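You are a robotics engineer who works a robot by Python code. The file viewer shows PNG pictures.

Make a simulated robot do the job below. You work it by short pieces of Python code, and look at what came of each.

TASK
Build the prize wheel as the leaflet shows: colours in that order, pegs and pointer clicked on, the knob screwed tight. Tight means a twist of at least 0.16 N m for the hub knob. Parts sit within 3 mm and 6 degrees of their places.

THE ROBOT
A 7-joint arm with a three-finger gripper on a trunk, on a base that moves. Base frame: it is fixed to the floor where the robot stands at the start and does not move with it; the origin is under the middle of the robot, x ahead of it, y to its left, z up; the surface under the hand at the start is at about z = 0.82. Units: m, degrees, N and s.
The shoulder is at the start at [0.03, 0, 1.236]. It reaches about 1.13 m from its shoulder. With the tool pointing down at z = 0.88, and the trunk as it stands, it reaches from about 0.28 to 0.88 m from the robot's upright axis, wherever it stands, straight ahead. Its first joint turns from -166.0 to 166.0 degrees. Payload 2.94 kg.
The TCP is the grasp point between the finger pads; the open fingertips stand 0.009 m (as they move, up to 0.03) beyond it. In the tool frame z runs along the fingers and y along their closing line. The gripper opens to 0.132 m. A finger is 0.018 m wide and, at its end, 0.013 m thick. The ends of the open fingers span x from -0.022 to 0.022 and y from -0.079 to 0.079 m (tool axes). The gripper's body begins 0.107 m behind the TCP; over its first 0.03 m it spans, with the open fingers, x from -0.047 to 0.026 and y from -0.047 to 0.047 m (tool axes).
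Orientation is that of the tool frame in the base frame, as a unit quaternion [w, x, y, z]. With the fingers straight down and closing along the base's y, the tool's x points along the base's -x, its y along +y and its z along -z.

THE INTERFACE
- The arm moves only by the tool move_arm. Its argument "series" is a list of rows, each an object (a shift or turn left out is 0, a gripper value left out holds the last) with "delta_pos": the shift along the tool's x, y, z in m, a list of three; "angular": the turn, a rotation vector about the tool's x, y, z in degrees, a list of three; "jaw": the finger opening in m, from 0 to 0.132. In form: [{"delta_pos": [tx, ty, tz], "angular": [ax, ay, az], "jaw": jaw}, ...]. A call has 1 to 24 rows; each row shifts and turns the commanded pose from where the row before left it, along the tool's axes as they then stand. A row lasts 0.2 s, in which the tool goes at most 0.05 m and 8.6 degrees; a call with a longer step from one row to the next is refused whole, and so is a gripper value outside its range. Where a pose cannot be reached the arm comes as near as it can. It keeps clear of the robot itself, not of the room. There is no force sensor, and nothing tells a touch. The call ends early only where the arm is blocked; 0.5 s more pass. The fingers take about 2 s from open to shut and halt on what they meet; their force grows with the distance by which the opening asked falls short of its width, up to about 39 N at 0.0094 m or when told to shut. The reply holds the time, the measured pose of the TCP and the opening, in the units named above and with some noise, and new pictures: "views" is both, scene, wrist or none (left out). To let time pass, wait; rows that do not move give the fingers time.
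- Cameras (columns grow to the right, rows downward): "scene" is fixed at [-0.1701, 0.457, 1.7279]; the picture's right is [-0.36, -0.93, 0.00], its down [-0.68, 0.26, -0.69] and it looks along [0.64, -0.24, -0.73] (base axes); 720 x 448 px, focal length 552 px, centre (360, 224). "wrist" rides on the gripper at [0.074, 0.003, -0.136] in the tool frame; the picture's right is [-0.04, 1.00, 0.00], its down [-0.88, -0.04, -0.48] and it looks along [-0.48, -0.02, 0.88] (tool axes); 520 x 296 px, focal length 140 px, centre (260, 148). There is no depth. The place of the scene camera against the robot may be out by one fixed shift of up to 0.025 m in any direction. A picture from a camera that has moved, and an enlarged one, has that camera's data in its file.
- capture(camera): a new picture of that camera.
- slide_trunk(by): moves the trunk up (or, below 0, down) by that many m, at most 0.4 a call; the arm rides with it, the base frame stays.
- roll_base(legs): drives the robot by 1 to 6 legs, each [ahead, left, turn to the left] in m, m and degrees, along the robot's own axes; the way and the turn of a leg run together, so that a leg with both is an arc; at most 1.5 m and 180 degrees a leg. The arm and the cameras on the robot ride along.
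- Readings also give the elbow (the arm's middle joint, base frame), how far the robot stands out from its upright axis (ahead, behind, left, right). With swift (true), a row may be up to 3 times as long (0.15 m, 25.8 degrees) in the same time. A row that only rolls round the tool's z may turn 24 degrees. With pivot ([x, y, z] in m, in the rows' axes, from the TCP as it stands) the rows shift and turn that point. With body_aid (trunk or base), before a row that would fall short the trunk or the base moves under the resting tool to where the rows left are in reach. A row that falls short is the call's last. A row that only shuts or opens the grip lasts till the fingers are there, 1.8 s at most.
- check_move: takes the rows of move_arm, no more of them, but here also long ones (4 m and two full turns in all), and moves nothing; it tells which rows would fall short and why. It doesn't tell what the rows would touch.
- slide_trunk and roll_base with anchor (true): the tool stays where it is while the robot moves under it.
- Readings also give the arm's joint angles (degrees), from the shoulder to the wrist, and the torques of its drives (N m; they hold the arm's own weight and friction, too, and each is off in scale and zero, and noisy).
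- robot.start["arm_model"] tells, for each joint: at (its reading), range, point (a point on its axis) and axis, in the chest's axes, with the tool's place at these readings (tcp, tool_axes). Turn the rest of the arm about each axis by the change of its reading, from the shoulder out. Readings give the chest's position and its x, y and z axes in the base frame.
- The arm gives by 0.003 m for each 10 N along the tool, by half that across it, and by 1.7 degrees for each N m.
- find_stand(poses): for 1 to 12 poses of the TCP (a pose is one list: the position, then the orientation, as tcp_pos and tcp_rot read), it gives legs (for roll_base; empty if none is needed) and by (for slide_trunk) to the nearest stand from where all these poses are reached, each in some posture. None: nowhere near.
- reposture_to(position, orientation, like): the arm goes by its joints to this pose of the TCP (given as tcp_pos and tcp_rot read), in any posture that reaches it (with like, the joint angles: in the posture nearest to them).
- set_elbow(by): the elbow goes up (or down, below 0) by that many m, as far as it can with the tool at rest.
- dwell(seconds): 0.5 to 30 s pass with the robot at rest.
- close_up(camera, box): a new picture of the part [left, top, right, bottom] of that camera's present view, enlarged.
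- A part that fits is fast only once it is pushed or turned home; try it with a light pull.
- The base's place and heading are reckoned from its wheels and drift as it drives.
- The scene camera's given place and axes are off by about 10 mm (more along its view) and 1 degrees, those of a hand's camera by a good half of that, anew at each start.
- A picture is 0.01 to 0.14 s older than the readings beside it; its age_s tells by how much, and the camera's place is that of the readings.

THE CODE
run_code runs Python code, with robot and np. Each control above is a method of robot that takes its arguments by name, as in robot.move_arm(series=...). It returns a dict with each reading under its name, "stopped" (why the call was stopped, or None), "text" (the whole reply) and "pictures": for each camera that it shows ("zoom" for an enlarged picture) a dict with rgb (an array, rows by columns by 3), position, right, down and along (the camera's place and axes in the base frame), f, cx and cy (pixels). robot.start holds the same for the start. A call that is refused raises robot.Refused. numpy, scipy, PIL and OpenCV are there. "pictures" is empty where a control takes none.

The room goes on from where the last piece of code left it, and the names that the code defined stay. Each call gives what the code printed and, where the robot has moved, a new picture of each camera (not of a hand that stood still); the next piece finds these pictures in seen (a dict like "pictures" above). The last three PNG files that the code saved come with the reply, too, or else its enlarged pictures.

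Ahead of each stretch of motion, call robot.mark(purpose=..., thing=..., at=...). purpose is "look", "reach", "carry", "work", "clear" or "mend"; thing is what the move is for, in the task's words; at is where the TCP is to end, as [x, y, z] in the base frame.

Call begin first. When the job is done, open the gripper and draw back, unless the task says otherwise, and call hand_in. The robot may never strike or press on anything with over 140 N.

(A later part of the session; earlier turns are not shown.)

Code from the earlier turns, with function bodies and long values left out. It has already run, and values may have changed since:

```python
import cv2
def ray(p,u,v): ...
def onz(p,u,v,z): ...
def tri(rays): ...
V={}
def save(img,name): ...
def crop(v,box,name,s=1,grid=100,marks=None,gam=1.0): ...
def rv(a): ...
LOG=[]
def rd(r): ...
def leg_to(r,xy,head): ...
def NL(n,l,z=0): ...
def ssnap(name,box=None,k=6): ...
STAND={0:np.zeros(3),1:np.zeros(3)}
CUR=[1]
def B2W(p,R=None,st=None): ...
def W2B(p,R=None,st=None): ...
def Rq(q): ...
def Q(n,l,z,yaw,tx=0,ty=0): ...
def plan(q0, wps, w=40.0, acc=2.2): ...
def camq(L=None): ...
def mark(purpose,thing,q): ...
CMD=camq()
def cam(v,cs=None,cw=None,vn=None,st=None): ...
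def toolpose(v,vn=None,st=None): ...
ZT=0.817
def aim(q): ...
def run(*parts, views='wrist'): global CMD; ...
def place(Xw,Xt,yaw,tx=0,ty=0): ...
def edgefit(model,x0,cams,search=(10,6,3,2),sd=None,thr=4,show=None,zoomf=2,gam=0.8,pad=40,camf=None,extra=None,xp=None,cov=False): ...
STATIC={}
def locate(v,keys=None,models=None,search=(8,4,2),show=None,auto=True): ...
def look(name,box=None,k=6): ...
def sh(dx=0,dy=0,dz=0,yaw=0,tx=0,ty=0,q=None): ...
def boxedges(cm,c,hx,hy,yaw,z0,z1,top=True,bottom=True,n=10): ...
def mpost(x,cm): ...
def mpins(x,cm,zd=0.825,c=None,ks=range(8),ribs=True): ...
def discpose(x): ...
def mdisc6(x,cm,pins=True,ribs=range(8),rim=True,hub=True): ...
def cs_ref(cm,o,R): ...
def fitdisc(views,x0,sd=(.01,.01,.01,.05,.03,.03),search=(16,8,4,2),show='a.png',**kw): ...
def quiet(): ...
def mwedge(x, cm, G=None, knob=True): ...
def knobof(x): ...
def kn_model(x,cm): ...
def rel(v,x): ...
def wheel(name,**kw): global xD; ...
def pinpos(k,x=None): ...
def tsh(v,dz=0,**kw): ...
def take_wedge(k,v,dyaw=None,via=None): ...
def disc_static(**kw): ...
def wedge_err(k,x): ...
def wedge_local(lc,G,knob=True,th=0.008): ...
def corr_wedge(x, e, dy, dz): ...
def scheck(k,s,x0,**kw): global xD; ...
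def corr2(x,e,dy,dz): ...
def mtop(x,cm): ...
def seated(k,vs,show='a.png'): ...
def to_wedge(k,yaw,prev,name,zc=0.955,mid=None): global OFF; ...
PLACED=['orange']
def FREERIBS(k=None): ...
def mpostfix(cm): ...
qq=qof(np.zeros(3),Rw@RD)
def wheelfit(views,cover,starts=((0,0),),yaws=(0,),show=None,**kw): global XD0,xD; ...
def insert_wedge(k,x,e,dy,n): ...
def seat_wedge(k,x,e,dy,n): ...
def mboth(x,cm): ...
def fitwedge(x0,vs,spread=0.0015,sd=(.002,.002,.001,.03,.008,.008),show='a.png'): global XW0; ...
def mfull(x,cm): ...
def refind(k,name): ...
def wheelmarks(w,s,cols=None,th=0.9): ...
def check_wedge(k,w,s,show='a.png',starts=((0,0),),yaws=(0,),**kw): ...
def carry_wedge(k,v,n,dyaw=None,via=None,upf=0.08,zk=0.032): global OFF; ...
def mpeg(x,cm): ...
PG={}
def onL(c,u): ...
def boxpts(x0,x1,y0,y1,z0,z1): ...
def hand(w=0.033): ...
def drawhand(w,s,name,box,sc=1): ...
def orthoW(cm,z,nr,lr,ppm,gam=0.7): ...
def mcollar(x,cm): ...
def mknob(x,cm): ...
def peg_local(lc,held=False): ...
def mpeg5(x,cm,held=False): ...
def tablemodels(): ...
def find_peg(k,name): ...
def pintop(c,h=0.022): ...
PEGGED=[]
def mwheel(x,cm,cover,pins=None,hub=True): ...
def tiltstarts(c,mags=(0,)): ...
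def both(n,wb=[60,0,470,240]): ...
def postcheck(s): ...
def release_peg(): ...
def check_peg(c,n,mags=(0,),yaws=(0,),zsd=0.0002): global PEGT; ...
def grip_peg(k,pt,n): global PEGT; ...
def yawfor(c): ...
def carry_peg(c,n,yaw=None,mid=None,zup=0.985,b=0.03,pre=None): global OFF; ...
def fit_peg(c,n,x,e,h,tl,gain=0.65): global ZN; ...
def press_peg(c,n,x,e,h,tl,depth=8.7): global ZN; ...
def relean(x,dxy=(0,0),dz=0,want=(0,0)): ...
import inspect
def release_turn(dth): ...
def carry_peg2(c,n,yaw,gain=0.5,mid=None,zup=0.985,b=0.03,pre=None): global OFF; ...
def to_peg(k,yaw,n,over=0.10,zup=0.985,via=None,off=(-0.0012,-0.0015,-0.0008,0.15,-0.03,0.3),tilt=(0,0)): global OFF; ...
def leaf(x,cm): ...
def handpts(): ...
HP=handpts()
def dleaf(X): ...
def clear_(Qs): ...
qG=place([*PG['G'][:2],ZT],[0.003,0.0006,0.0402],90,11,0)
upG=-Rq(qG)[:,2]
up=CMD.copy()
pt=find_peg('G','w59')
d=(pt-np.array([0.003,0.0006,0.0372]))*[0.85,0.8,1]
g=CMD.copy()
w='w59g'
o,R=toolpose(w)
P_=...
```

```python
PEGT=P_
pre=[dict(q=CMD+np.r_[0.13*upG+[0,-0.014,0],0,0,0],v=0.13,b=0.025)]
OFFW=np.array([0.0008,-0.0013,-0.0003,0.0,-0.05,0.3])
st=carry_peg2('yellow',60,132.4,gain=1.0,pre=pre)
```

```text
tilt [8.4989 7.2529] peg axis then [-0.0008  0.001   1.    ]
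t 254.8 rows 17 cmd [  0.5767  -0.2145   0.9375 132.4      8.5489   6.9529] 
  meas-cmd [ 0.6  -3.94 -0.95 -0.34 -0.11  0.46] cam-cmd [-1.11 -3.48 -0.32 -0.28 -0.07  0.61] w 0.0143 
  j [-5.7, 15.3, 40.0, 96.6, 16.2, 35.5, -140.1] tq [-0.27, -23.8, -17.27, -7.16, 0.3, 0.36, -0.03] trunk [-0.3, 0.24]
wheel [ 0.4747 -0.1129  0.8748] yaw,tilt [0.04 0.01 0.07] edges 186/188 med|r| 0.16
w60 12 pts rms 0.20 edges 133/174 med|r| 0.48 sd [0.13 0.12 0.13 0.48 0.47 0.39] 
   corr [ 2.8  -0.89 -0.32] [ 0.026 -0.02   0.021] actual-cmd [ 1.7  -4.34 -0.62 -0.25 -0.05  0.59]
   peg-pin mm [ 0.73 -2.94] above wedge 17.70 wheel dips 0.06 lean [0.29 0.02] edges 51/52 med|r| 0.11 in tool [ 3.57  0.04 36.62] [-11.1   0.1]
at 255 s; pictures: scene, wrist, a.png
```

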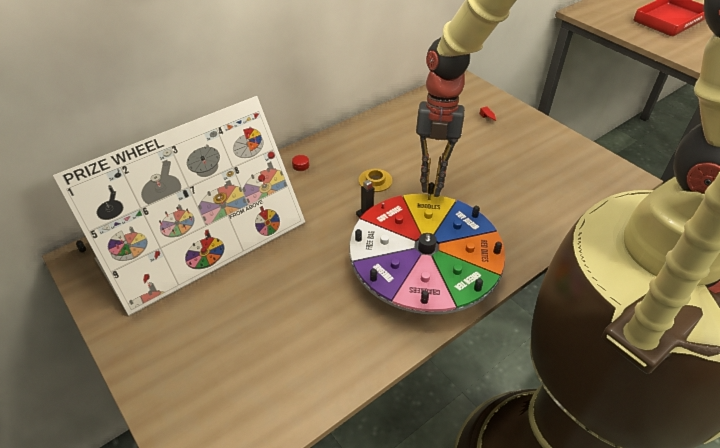

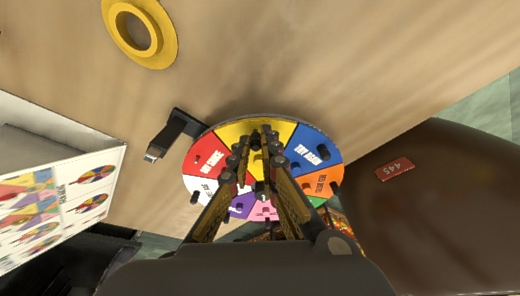

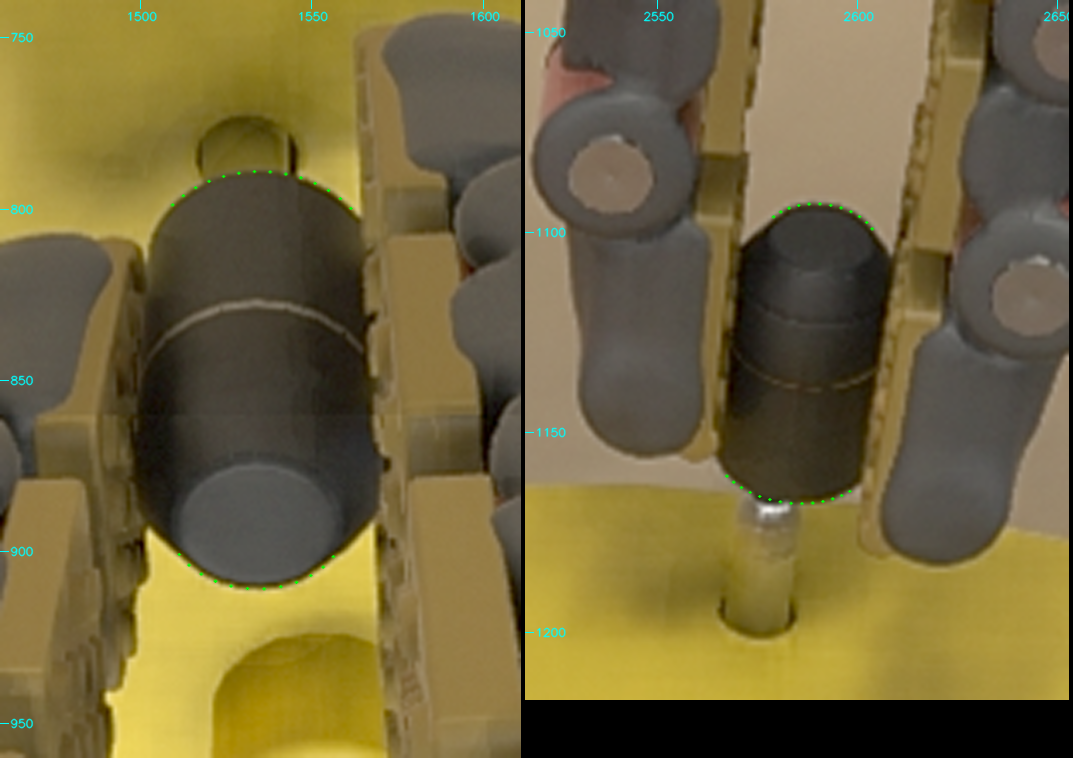

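```python
st=fit_peg('yellow',60,*st,gain=0.72)
```

```text
t 256.3 rows 2 cmd [  0.5761  -0.2124   0.9351 132.4      8.5489   6.9529] 
  meas-cmd [ 0.   -1.62 -1.85 -0.34 -0.05  0.55] cam-cmd [-1.39 -2.45 -0.63 -0.23 -0.07  0.59] w 0.0143 
  j [-6.1, 15.5, 40.2, 96.6, 16.5, 35.1, -140.0] tq [0.41, -22.84, -17.04, -7.26, 0.24, 0.27, 0.06] trunk [-0.3, 0.24]
wheel [ 0.4747 -0.1129  0.8748] yaw,tilt [0.04 0.01 0.07] edges 186/188 med|r| 0.14
w60c 12 pts rms 0.20 edges 127/174 med|r| 0.44 sd [0.13 0.12 0.13 0.47 0.47 0.38] 
   corr [ 1.96 -0.78 -0.89] [ 0.016  0.003 -0.033] actual-cmd [ 0.61 -3.16 -1.5  -0.26 -0.05  0.59]
   peg-pin mm [-0.89  0.32] above wedge 14.42 wheel dips 0.06 lean [0.22 0.01] edges 52/52 med|r| 0.08 in tool [ 3.59  0.06 36.61] [-11.1   0. ]
t 256.7 rows 1 cmd [  0.5768  -0.2126   0.9351 132.4      8.5489   6.9529] 
  meas-cmd [-0.51 -1.32 -1.75 -0.34 -0.11  0.46] cam-cmd [-1.85 -2.14 -0.55 -0.24 -0.07  0.57] w 0.0143 
  j [-6.1, 15.5, 40.2, 96.6, 16.5, 35.1, -140.0] tq [-0.74, -23.56, -18.41, -8.12, 0.08, 0.37, 0.08] trunk [-0.3, 0.24]
wheel [ 0.4747 -0.1129  0.8748] yaw,tilt [0.04 0.01 0.07] edges 186/188 med|r| 0.15
w60d 12 pts rms 0.22 edges 128/174 med|r| 0.44 sd [0.13 0.12 0.13 0.47 0.47 0.38] 
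   corr [ 1.88 -0.88 -1.04] [ 0.024 -0.001 -0.032] actual-cmd [ 0.08 -2.94 -1.56 -0.27 -0.04  0.57]
   peg-pin mm [-0.76  0.32] above wedge 14.36 wheel dips 0.06 lean [ 0.23 -0.01] edges 52/52 med|r| 0.06 in tool [ 3.59  0.06 36.61] [-11.1   0. ]
t 257.6 rows 2 cmd [  0.5772  -0.2128   0.9283 132.4      8.5489   6.9529] 
  meas-cmd [-0.13 -1.4  -1.99 -0.34 -0.11  0.46] cam-cmd [-0.96 -3.26 -0.41 -0.23  0.01  0.55] w 0.0143 
  j [-6.0, 16.2, 40.5, 96.1, 16.7, 34.6, -140.3] tq [0.28, -23.41, -17.71, -7.2, 0.13, 0.32, -0.09] trunk [-0.3, 0.24]
wheel [ 0.4747 -0.1128  0.8748] yaw,tilt [0.35 0.   0.07] edges 186/188 med|r| 0.14
w60a 12 pts rms 0.22 edges 132/174 med|r| 0.42 sd [0.12 0.11 0.12 0.45 0.45 0.37] 
   corr [ 2.07  0.24 -0.65] [-0.039  0.039 -0.027] actual-cmd [ 1.06 -3.06 -1.07 -0.26 -0.03  0.59]
   peg-pin mm [ 0.11 -0.58] above wedge 7.96 wheel dips 0.06 lean [ 0.19 -0.05] edges 52/52 med|r| 0.09 in tool [ 3.62  0.06 36.63] [-11.2   0. ]
t 258.9 rows 5 cmd [  0.5773  -0.2128   0.9116 132.4      8.5489   6.9529] 
  meas-cmd [ 0.6  -0.23  4.07 -0.23  0.04  0.5 ] cam-cmd [-1.51 -0.82  5.22 -0.32  0.09  0.61] w 0.0143 
  j [-6.1, 17.7, 41.0, 95.1, 17.2, 33.8, -140.8] tq [1.02, -18.23, -13.53, -5.73, -0.14, -0.58, 0.02] trunk [-0.3, 0.24]
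wheel [ 0.4745 -0.1123  0.8753] yaw,tilt [0.7  1.15 1.24] edges 187/188 med|r| 0.14
w60p 11 pts rms 0.21 edges 128/174 med|r| 0.43 sd [0.12 0.11 0.12 0.47 0.45 0.37] 
   corr [ 3.   -0.92 -1.13] [-0.016 -0.011  0.045] actual-cmd [ 1.46 -1.82  4.06 -0.27  0.07  0.61]
   peg-pin mm [ 0.15 -0.28] above wedge 0.09 wheel dips 1.69 lean [ 0.48 -0.18] edges 51/52 med|r| 0.10 in tool [ 3.59  0.03 36.49] [-11.2   0.3]
t 259.9 rows 3 cmd [  0.5773  -0.2128   0.9255 132.4      8.5489   6.9529] 
  meas-cmd [-0.43 -2.85 -2.23 -0.46 -0.14  0.6 ] cam-cmd [-0.99 -2.07 -1.53 -0.28 -0.25  0.61] w 0.0143 
  j [-6.1, 17.7, 38.8, 97.2, 16.6, 33.8, -140.1] tq [0.03, -25.4, -18.75, -8.73, 0.14, 0.23, -0.07] trunk [-0.3, 0.24]
wheel [ 0.4749 -0.1128  0.8751] yaw,tilt [ 0.01 -0.77 -1.05] edges 186/188 med|r| 0.14
w60q 12 pts rms 0.25 edges 117/174 med|r| 0.73 sd [0.13 0.12 0.12 0.45 0.45 0.38] 
   corr [ 1.66 -1.06 -1.19] [-0.047  0.115 -0.088] actual-cmd [ 0.54 -3.13 -2.65 -0.38 -0.28  0.71]
   peg-pin mm [ 0.3 -0.4] above wedge 0.16 wheel dips -1.28 lean [-0.72 -1.07] edges 51/52 med|r| 0.08 in tool [ 3.68  0.02 36.46] [-12.4   0.5]
HOLDS
at 260 s; pictures: scene, wrist, a.png
```

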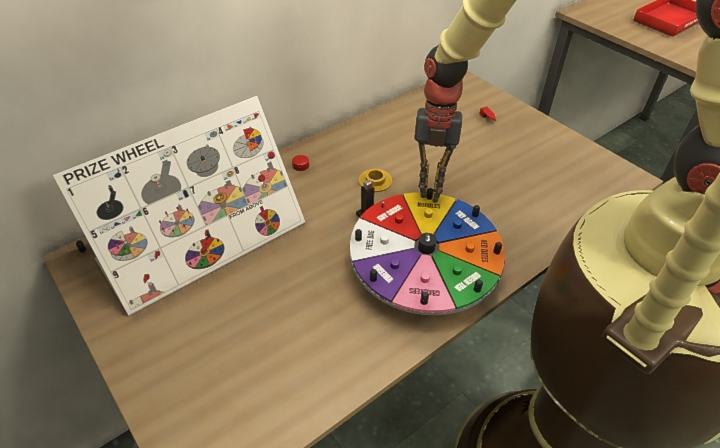

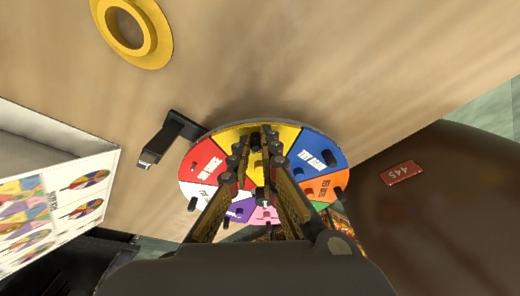

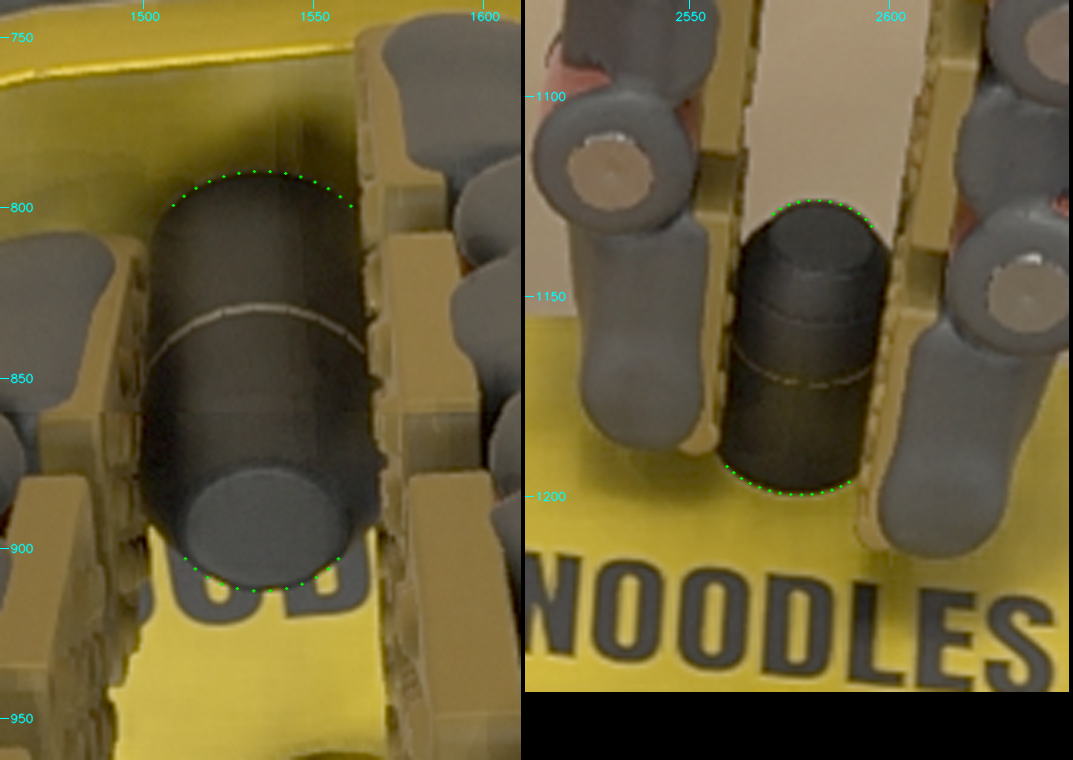

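```python
PEGGED.append('yellow')
print(LOG[-1]['text']);print(list(V.keys()))
print(robot.start['arm_model'])
```

```text
time: 259.9
tcp_pos: [0.615, -0.0331, 0.9233]
tcp_rot: [-0.026, 0.96, -0.263, -0.095]
width: 0.0143
joint angles: [-6.1, 17.7, 38.8, 97.2, 16.6, 33.8, -140.1]
joint torques: [0.03, -25.4, -18.75, -8.73, 0.14, 0.23, -0.07]
elbow: [0.4539, -0.1525, 1.5429]
joints allow a turn about the tool's z of: [310.0, -30.0]
trunk travel left (down, up): [-0.3, 0.24]
robot x, y, heading: [0.1738, -0.2719, 17.5]
stands out: [0.587, 0.29, 0.276, 0.27]
chest position: [0.1757, -0.2681, 1.2387]
chest axes: [[0.9533, 0.302, -0.0045], [-0.3021, 0.9533, -0.0017], [0.0037, 0.003, 1.0]]
['s0', 'w0', 's0r', 'w1', 's1', 'w2', 's2', 'w3', 's3', 'w3b', 's3b', 'w4', 's4', 'w5', 's5', 'w6', 's6', 's7', 'w8', 'w9', 's9', 's10', 's11', 's12', 's13', 'w14', 's14', 'w15', 's15', 'w16', 's16', 's17', 's18', 'w19', 's19', 'w20', 's20', 's21a', 'w21', 's21b', 'w22', 's22', 'w23', 's23', 's24a', 'w24a', 's24b', 'w25', 's25', 'w26', 's26', 's27a', 'w27a', 's28', 'w28', 's28b', 'w29', 's29', 'w30', 's30', 's31c', 'w31c', 's31a', 'w31a', 's31b', 'w32', 's32', 'w33', 's33', 's34c', 'w34c', 's34a', 'w34a', 's34b', 'w35', 's35', 'w36', 's36', 's37c', 'w37c', 's37a', 'w37a', 's37b', 'w38', 's38', 'w39', 's39', 's40c', 'w40c', 's40a', 'w40a', 's40b', 's33f', 's41', 'w41', 'w42', 's42', 'w43', 's43', 'w44', 's44', 'w45', 's45', 'w46', 's46', 'w47', 's47', 'w48', 's48', 'w49', 's49', 'w49g', 'w50', 's50', 'w50b', 's50b', 'w50a', 's50a', 'w50p', 's50p', 'w50q', 's50q', 'w51', 's51', 'w51g', 'w52', 's52', 'w52c', 's52c', 'w52d', 's52d', 'w52a', 's52a', 'w52p', 's52p', 'w52q', 's52q', 'w53', 's53', 'w53g', 'w54', 's54', 'w54c', 's54c', 'w54a', 's54a', 'w54p', 's54p', 'w54q', 's54q', 'w55', 's55', 'w55g',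 'w56', 's56', 'w56a', 's56a', 'w56p', 's56p', 'w56q', 's56q', 'w57', 's57', 'w57g', 'w58', 's58', 'w58c', 's58c', 'w58a', 's58a', 'w58p', 's58p', 'w58q', 's58q', 'sx', 'w59', 's59', 'w59g', 'w60', 's60', 'w60c', 's60c', 'w60d', 's60d', 'w60a', 's60a', 'w60p', 's60p', 'w60q', 's60q']
{'at': [11.04, 1.42, 23.55, 108.85, 0.04, 46.02, -11.06], 'range': [[-164.0, 164.0], [-84.0, 118.0], [-26.0, 95.0], [2.0, 147.0], [-164.0, 164.0], [-115.0, 115.0], [-172.0, 172.0]], 'point': [[0.0262, -0.0004, -0.1768], [0.0256, -0.0004, 0.0012], [0.0302, -0.0016, 0.2247], [0.1592, -0.0269, 0.4103], [0.2812, -0.0507, 0.3492], [0.4807, -0.0894, 0.1555], [0.4811, -0.0893, 0.0855]], 'axis': [[0.0036, 0.0004, -1.0], [0.1914, 0.9815, 0.001], [0.1914, 0.9815, 0.001], [0.1914, 0.9815, 0.001], [0.7105, -0.1378, -0.6901], [0.1919, 0.9814, 0.0015], [0.0061, 0.0003, -1.0]], 'slides': [False, False, False, False, False, False, False], 'tcp': [0.4823, -0.0893, -0.1125], 'tool_axes': [[-1.0, 0.0, -0.0061], [0.0, 1.0, 0.0003], [0.0061, 0.0003, -1.0]]}
at 260 s; pictures: none, as the robot has not moved
```

```python
ims=[]
for v in ['s0','w0','w1','w52','w54','w50']:
    im=orthoW(cam(v),0.0,(-0.7,1.2),(-0.2,1.6),330,gam=0.55);cv2.putText(im,v,(200,40),0,1,(255,0,0),2);ims.append(im)
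save(np.vstack([np.hstack(ims[:3]),np.hstack(ims[3:])]),'a.png')
save(np.vstack([cv2.resize((255*(V[v]['rgb']/255.)**0.6).astype(np.uint8),(1300,740),interpolation=cv2.INTER_AREA) for v in ('w0','w52')]),'b.png')
```

```text
at 260 s; pictures: a.png, b.png
```

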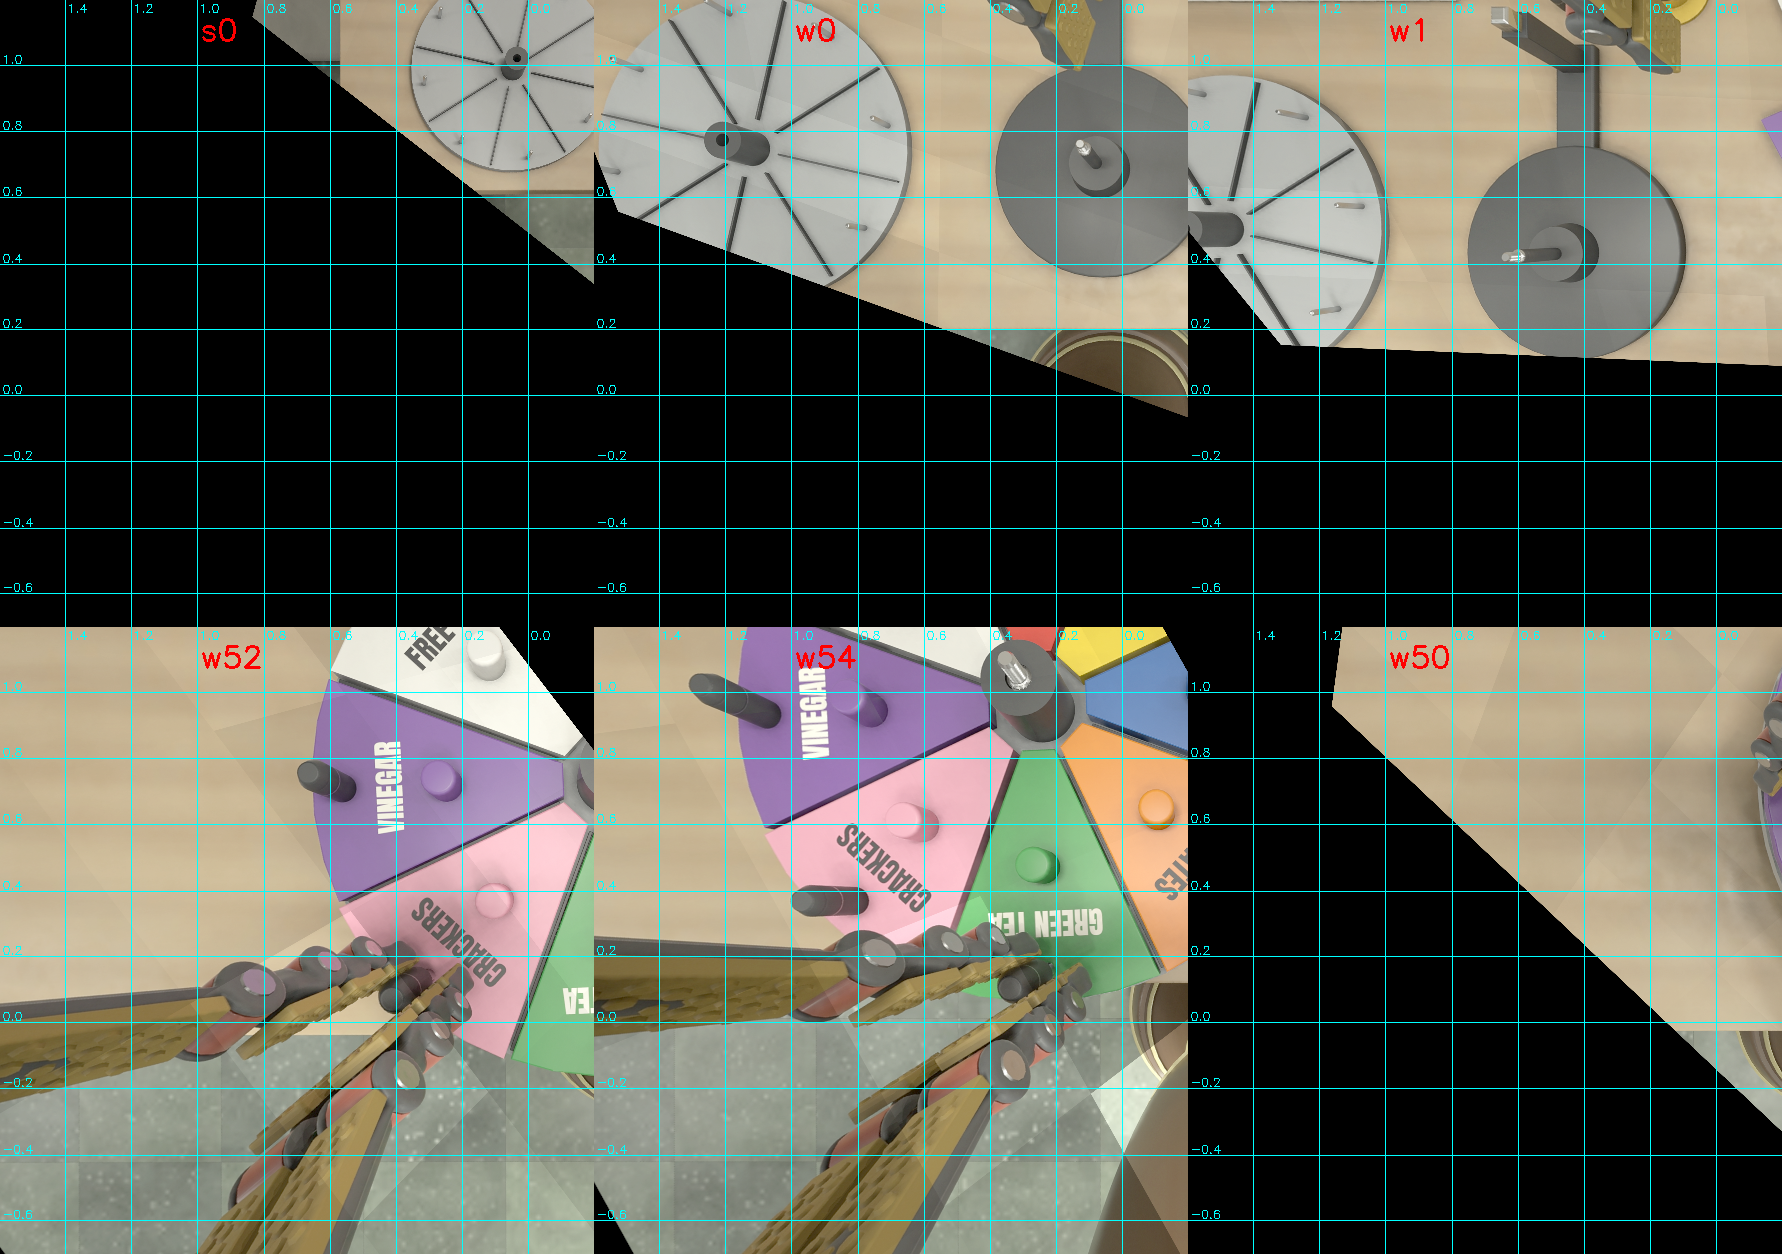

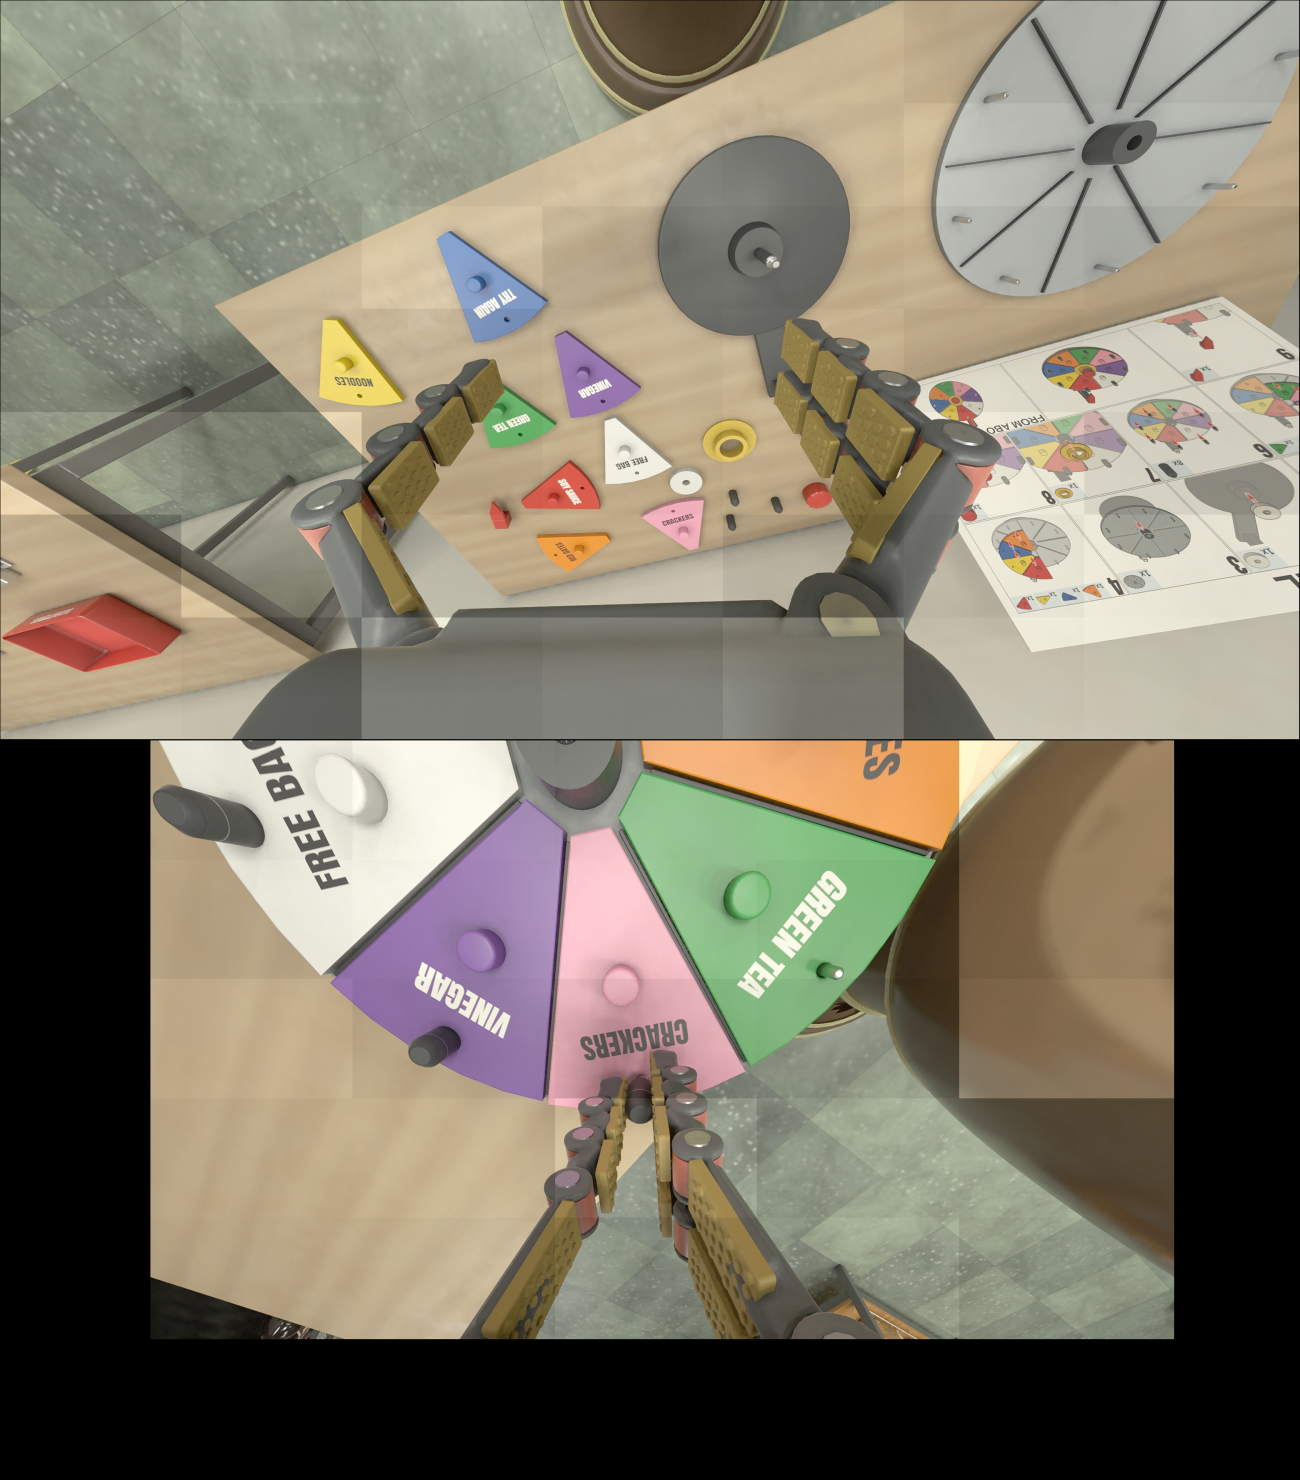

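```python
release_peg()
q=Q(CMD[0],CMD[1],1.0,120,0,0);mark('clear','peg',q)
run([dict(q=sh(0,0,40),v=0.15,b=0.02),dict(q=q)])
look('w61',None,4);ssnap('s61',[335,175,520,320]);wheelfit(['s61'],PLACED,yaws=(-3,0,3),show='b.png')
print(V['w61']['rgb'].shape)
crop('w61',[0,600,2080,1184],'a.png',0.95,gam=.55)
```

```text
t 261.2 rows 3 cmd [  0.5773  -0.2128   0.9203 132.4      8.5489   6.9529] 
  meas-cmd [ 1.27 -0.76  0.27 -0.34 -0.18  0.36] cam-cmd [-0.22 -2.91  0.13 -0.23 -0.21  0.34] w 0.0305 
  j [-6.2, 17.9, 39.0, 96.9, 16.9, 33.4, -140.5] tq [0.0, -24.26, -16.3, -6.25, 0.18, 0.3, 0.02] trunk [-0.3, 0.24]
t 262.8 rows 6 cmd [  0.5773  -0.2128   1.     120.       0.       0.    ] 
  meas-cmd [ 0.41 -2.17 -0.3   0.03 -0.27  0.21] cam-cmd [-1.79 -2.57 -0.32  0.13 -0.38  0.34] w 0.0305 
  j [-11.4, 7.9, 35.4, 103.9, -0.3, 32.9, -108.1] tq [-0.19, -20.63, -17.74, -8.56, -0.2, 0.23, 0.09] trunk [-0.3, 0.24]
wheel [ 0.4751 -0.1127  0.8748] yaw,tilt [ 0.36 -0.01  0.05] edges 202/205 med|r| 0.14
(1184, 2080, 3)
at 263 s; pictures: scene, wrist, b.png, a.png
```

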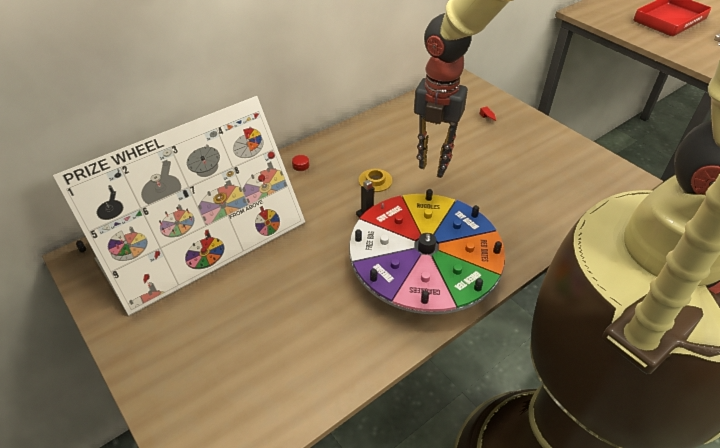

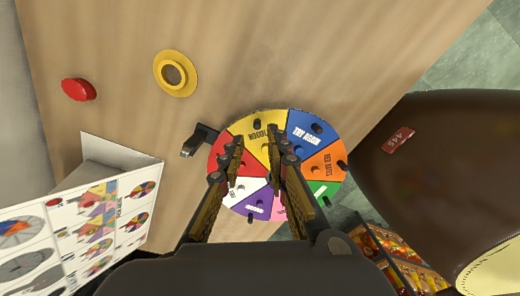

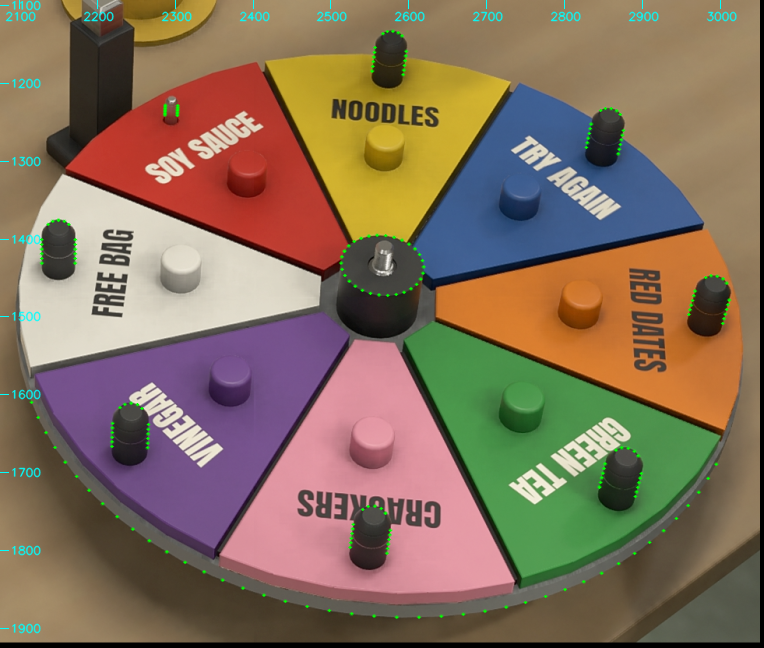

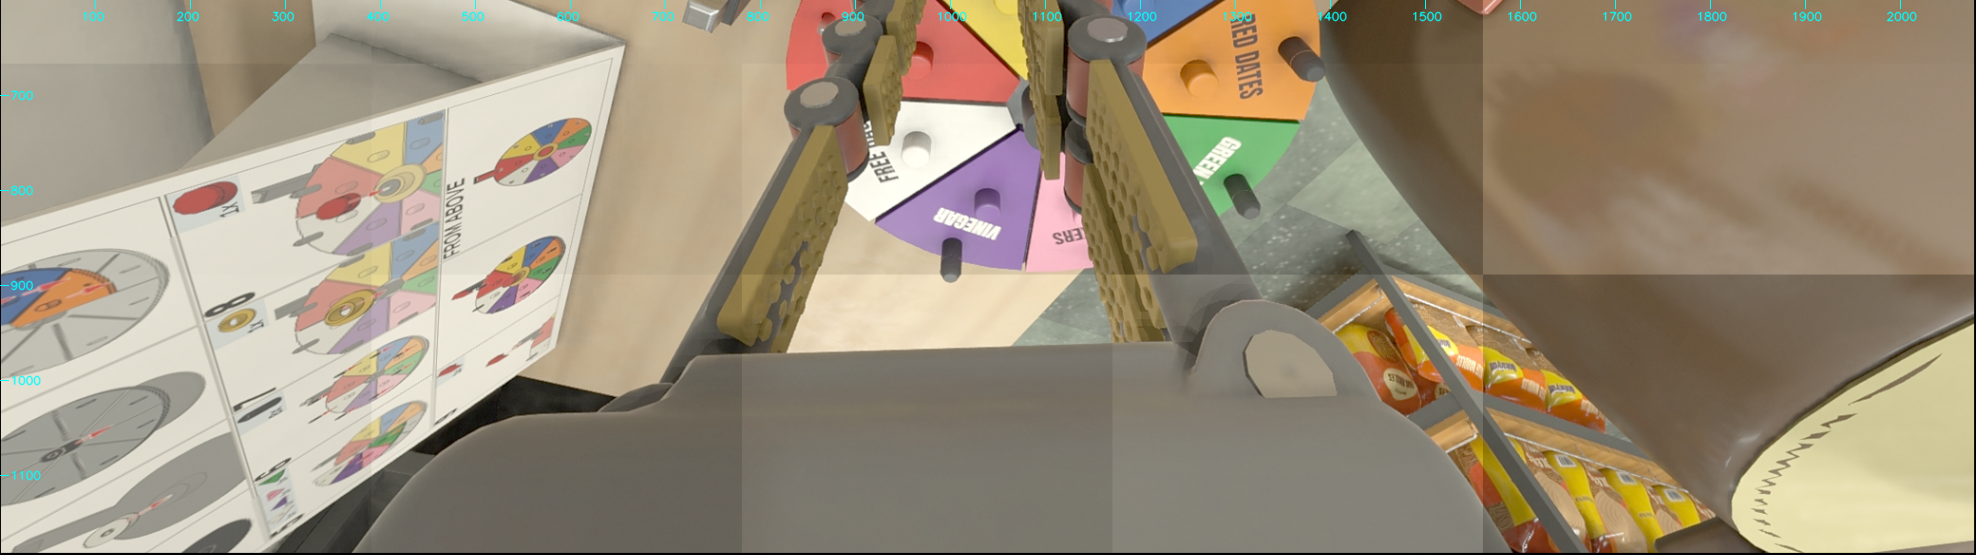

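```python
cm=cam('w61')
print('rack corner',onz(cm,(1423,845),0.0),'support foot',onz(cm,(348,636),0.821),onz(cm,(505,685),0.821))
L=LOG[-1];print(L['robot x, y, heading'],L['stands out'])
b0=B2W([*L['robot x, y, heading'][:2],0]);print(b0)
P1=NL(-0.045,0.70);P2=NL(0.235,0.84)
leg1=leg_to(L,P1[:2],17.5);leg2=leg_to({'robot x, y, heading':[*P1[:2],17.5]},P2[:2],-12.5);print(leg1,leg2)
qH=place([*PG['H'][:2],ZT],[0,0.0006,0.0365],90,0,-4);o,R=W2B(qH[:3],Rq(qH))
from scipy.spatial.transform import Rotation as Ro
qq=Ro.from_matrix(R).as_quat();print(robot.find_stand(poses=[[*map(float,o),float(qq[3]),*map(float,qq[:3])]])['text'])
```

```text
Traceback (most recent call last):
  File "code132", line 2, in <module>
    print('rack corner',onz(cm,(1423,845),0.0),'support foot',onz(cm,(348,636),0.821),onz(cm,(505,685),0.821))
                        ~~~^^^^^^^^^^^^^^^^^^^
TypeError: onz() missing 1 required positional argument: 'z'
at 263 s; pictures: none, as the robot has not moved
```

```python
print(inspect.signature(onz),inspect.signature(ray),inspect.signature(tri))
print('rack corner',onz(cm,1423,845,0.0),'support foot',onz(cm,348,636,0.821),onz(cm,505,685,0.821))
L=LOG[-1];print(L['robot x, y, heading'],L['stands out'])
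b0=B2W([*L['robot x, y, heading'][:2],0]);print(b0)
P1=NL(-0.045,0.70);P2=NL(0.235,0.84)
leg1=leg_to(L,P1[:2],17.5);leg2=leg_to({'robot x, y, heading':[*P1[:2],17.5]},P2[:2],-12.5);print(leg1,leg2)
qH=place([*PG['H'][:2],ZT],[0,0.0006,0.0365],90,0,-4);o,R=W2B(qH[:3],Rq(qH))
from scipy.spatial.transform import Rotation as Ro
qq=Ro.from_matrix(R).as_quat();print(robot.find_stand(poses=[[*map(float,o),float(qq[3]),*map(float,qq[:3])]])['text'])
```

```text
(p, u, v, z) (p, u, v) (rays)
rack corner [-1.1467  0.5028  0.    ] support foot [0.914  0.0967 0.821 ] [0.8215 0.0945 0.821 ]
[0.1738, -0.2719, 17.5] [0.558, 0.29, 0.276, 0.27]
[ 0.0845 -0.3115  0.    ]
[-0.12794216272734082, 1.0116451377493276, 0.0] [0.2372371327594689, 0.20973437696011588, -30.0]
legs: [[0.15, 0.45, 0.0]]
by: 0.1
at 263 s; pictures: scene, wrist
```

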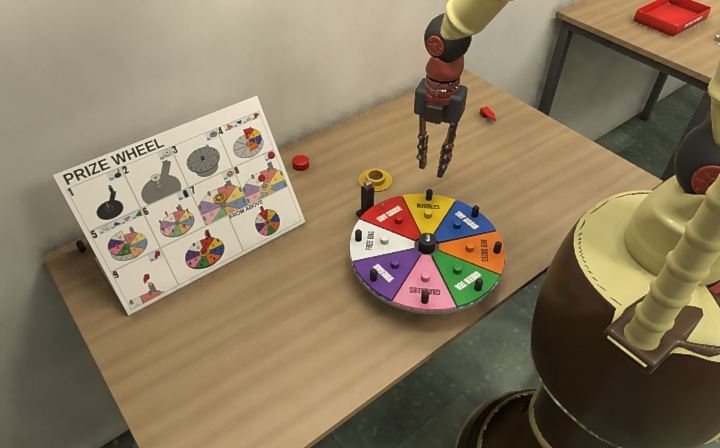

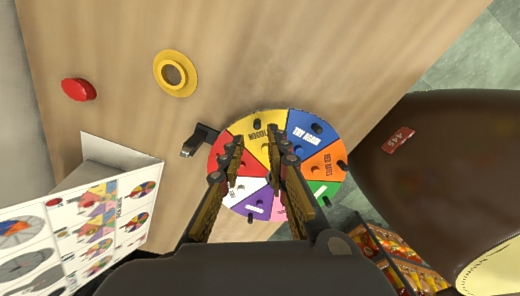

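```python
mark('reach','peg',qH)
r=rd(robot.roll_base(legs=[leg1]));print(r['text'])
STAND[2]=STAND[1].copy();CUR[0]=2
r=robot.capture(camera='wrist');LOG[-1]['cam']={a:b for a,b in r['pictures']['wrist'].items() if a!='rgb'}
print(camq());LOG[-1]['cmd']=camq()
look('w62',None,3)
crop('w62',[0,0,1560,888],'a.png',1.1,gam=.55)
save(orthoW(cam('w62'),0.0,(-0.5,1.2),(0.2,1.8),500,gam=0.5),'b.png')
```

```text
time: 269.0
tcp_pos: [0.1934, 0.8928, 0.9996]
tcp_rot: [0.003, 0.931, -0.366, 0.0]
width: 0.0305
joint angles: [-11.3, 7.8, 35.4, 104.0, -0.2, 33.0, -108.4]
joint torques: [-0.62, -20.38, -17.19, -9.3, -0.08, 0.14, 0.09]
elbow: [-0.0347, 0.7683, 1.5962]
trunk travel left (down, up): [-0.303, 0.237]
robot x, y, heading: [-0.256, 0.6569, 17.0]
stands out: [0.558, 0.283, 0.275, 0.27]
chest position: [-0.2494, 0.6601, 1.2387]
chest axes: [[0.9555, 0.295, -0.004], [-0.295, 0.9555, -0.0012], [0.0035, 0.0023, 1.0]]
[  0.452    0.7954   1.0009 119.6538  -0.1469   0.3638]
at 269 s; pictures: scene, wrist, a.png, b.png
```

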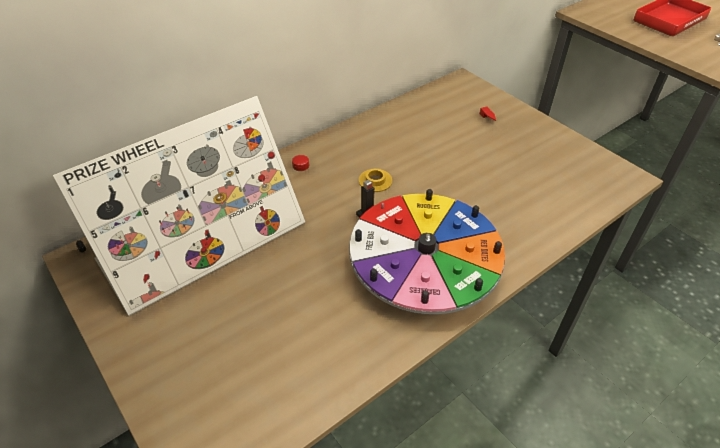

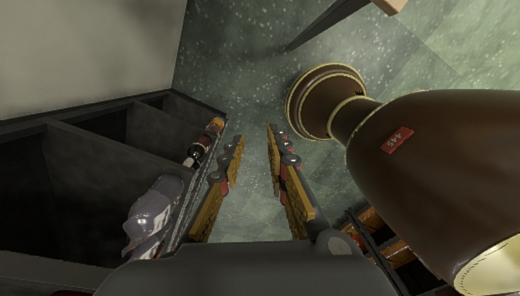

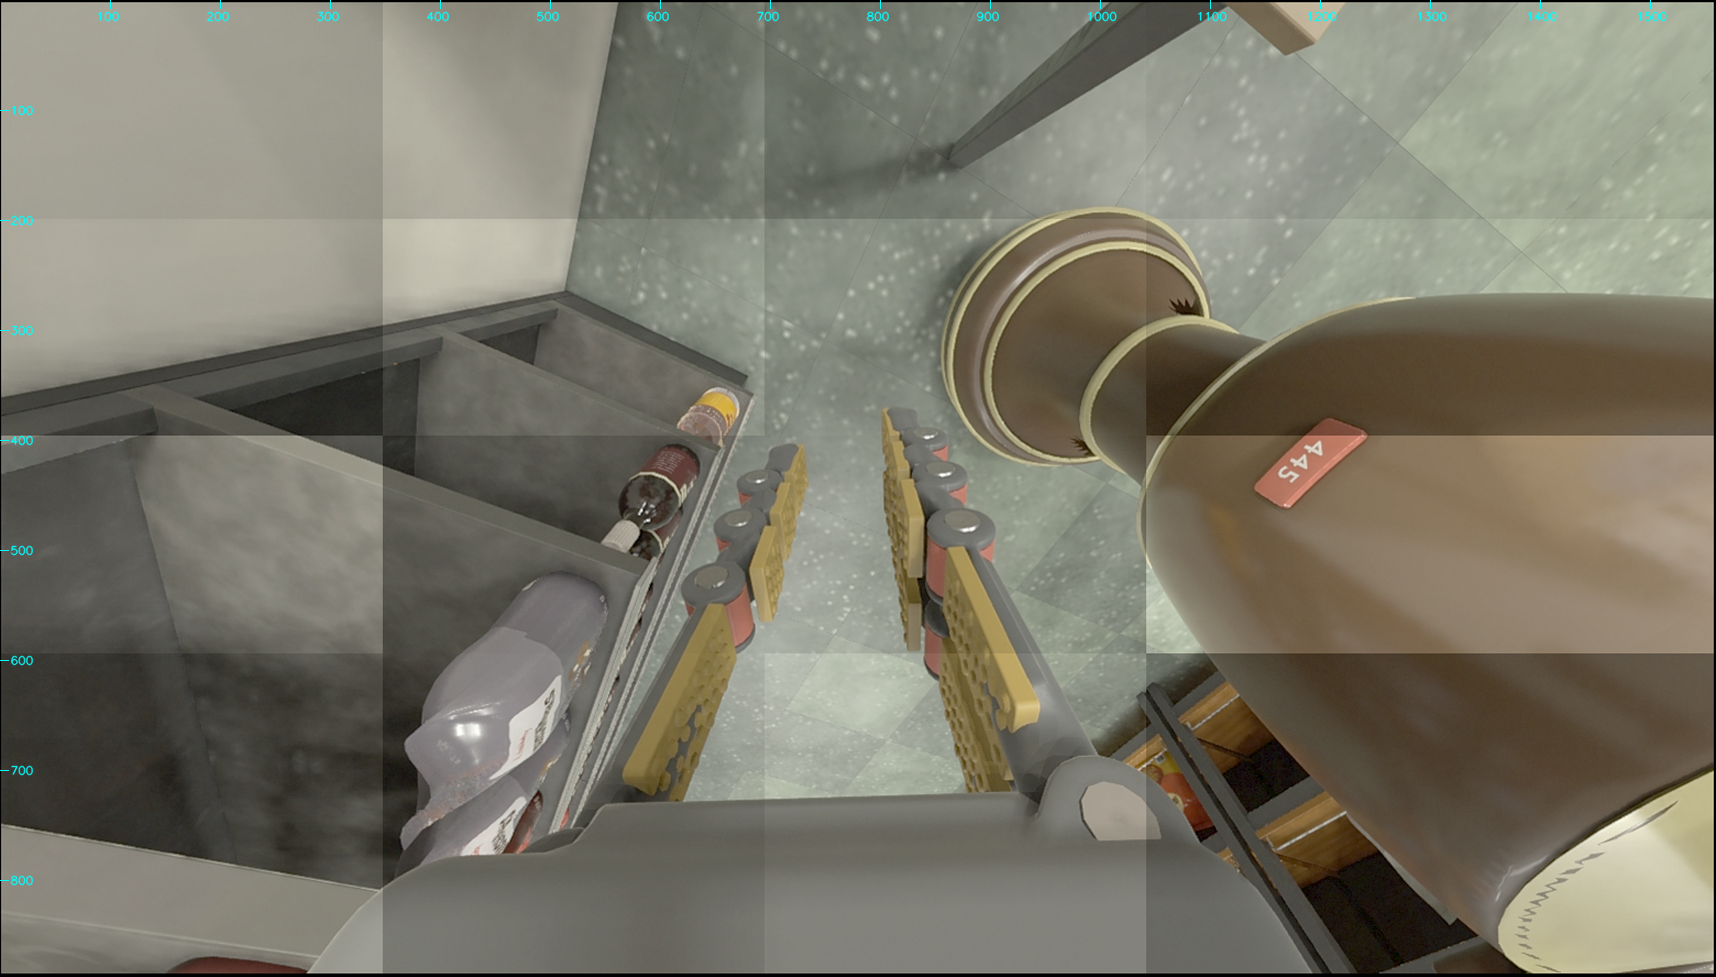

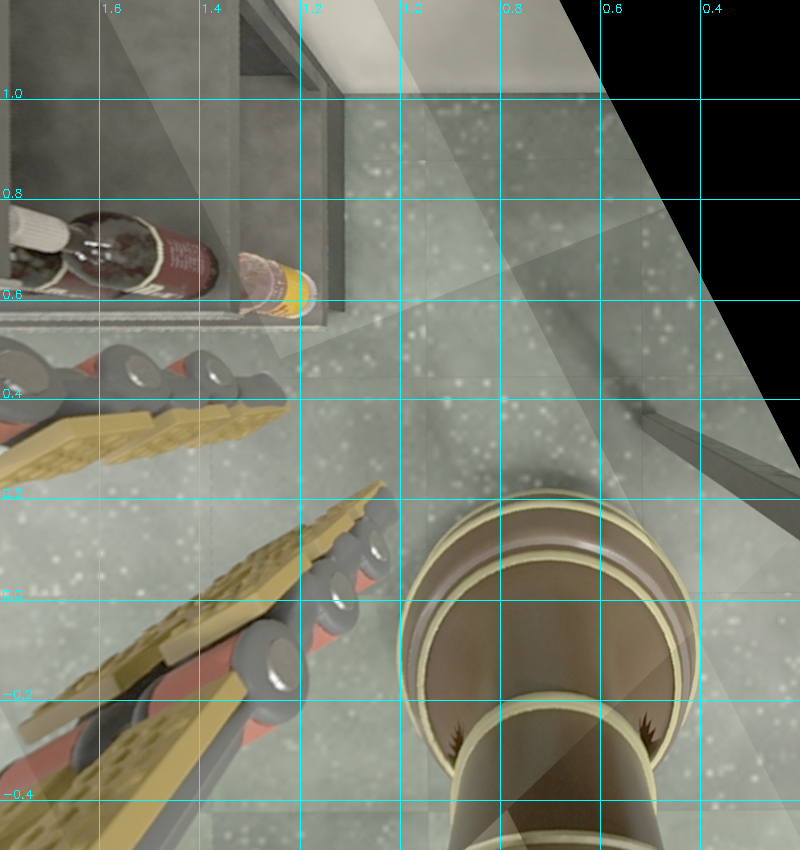

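```python
cm=cam('w62')
print('corner',onz(cm,1194,37,0.817),'wall foot',onz(cm,560,5,0),onz(cm,516,262,0),'leg',onz(cm,863,143,0),onz(cm,872,154,0))
ssnap('sfull',None,3);cs=cam('sfull')
crop('sfull',[1500,150,2160,1150],'a.png',1.2,gam=.5);crop('sfull',[0,650,600,1344],'b.png',1.5,gam=.5);quiet()
```

```text
corner [0.3118 0.5362 0.817 ] wall foot [1.0184 0.5938 0.    ] [1.0083 1.1068 0.    ] leg [0.3725 0.5118 0.    ] [0.3437 0.5197 0.    ]
at 269 s; pictures: a.png, b.png
```

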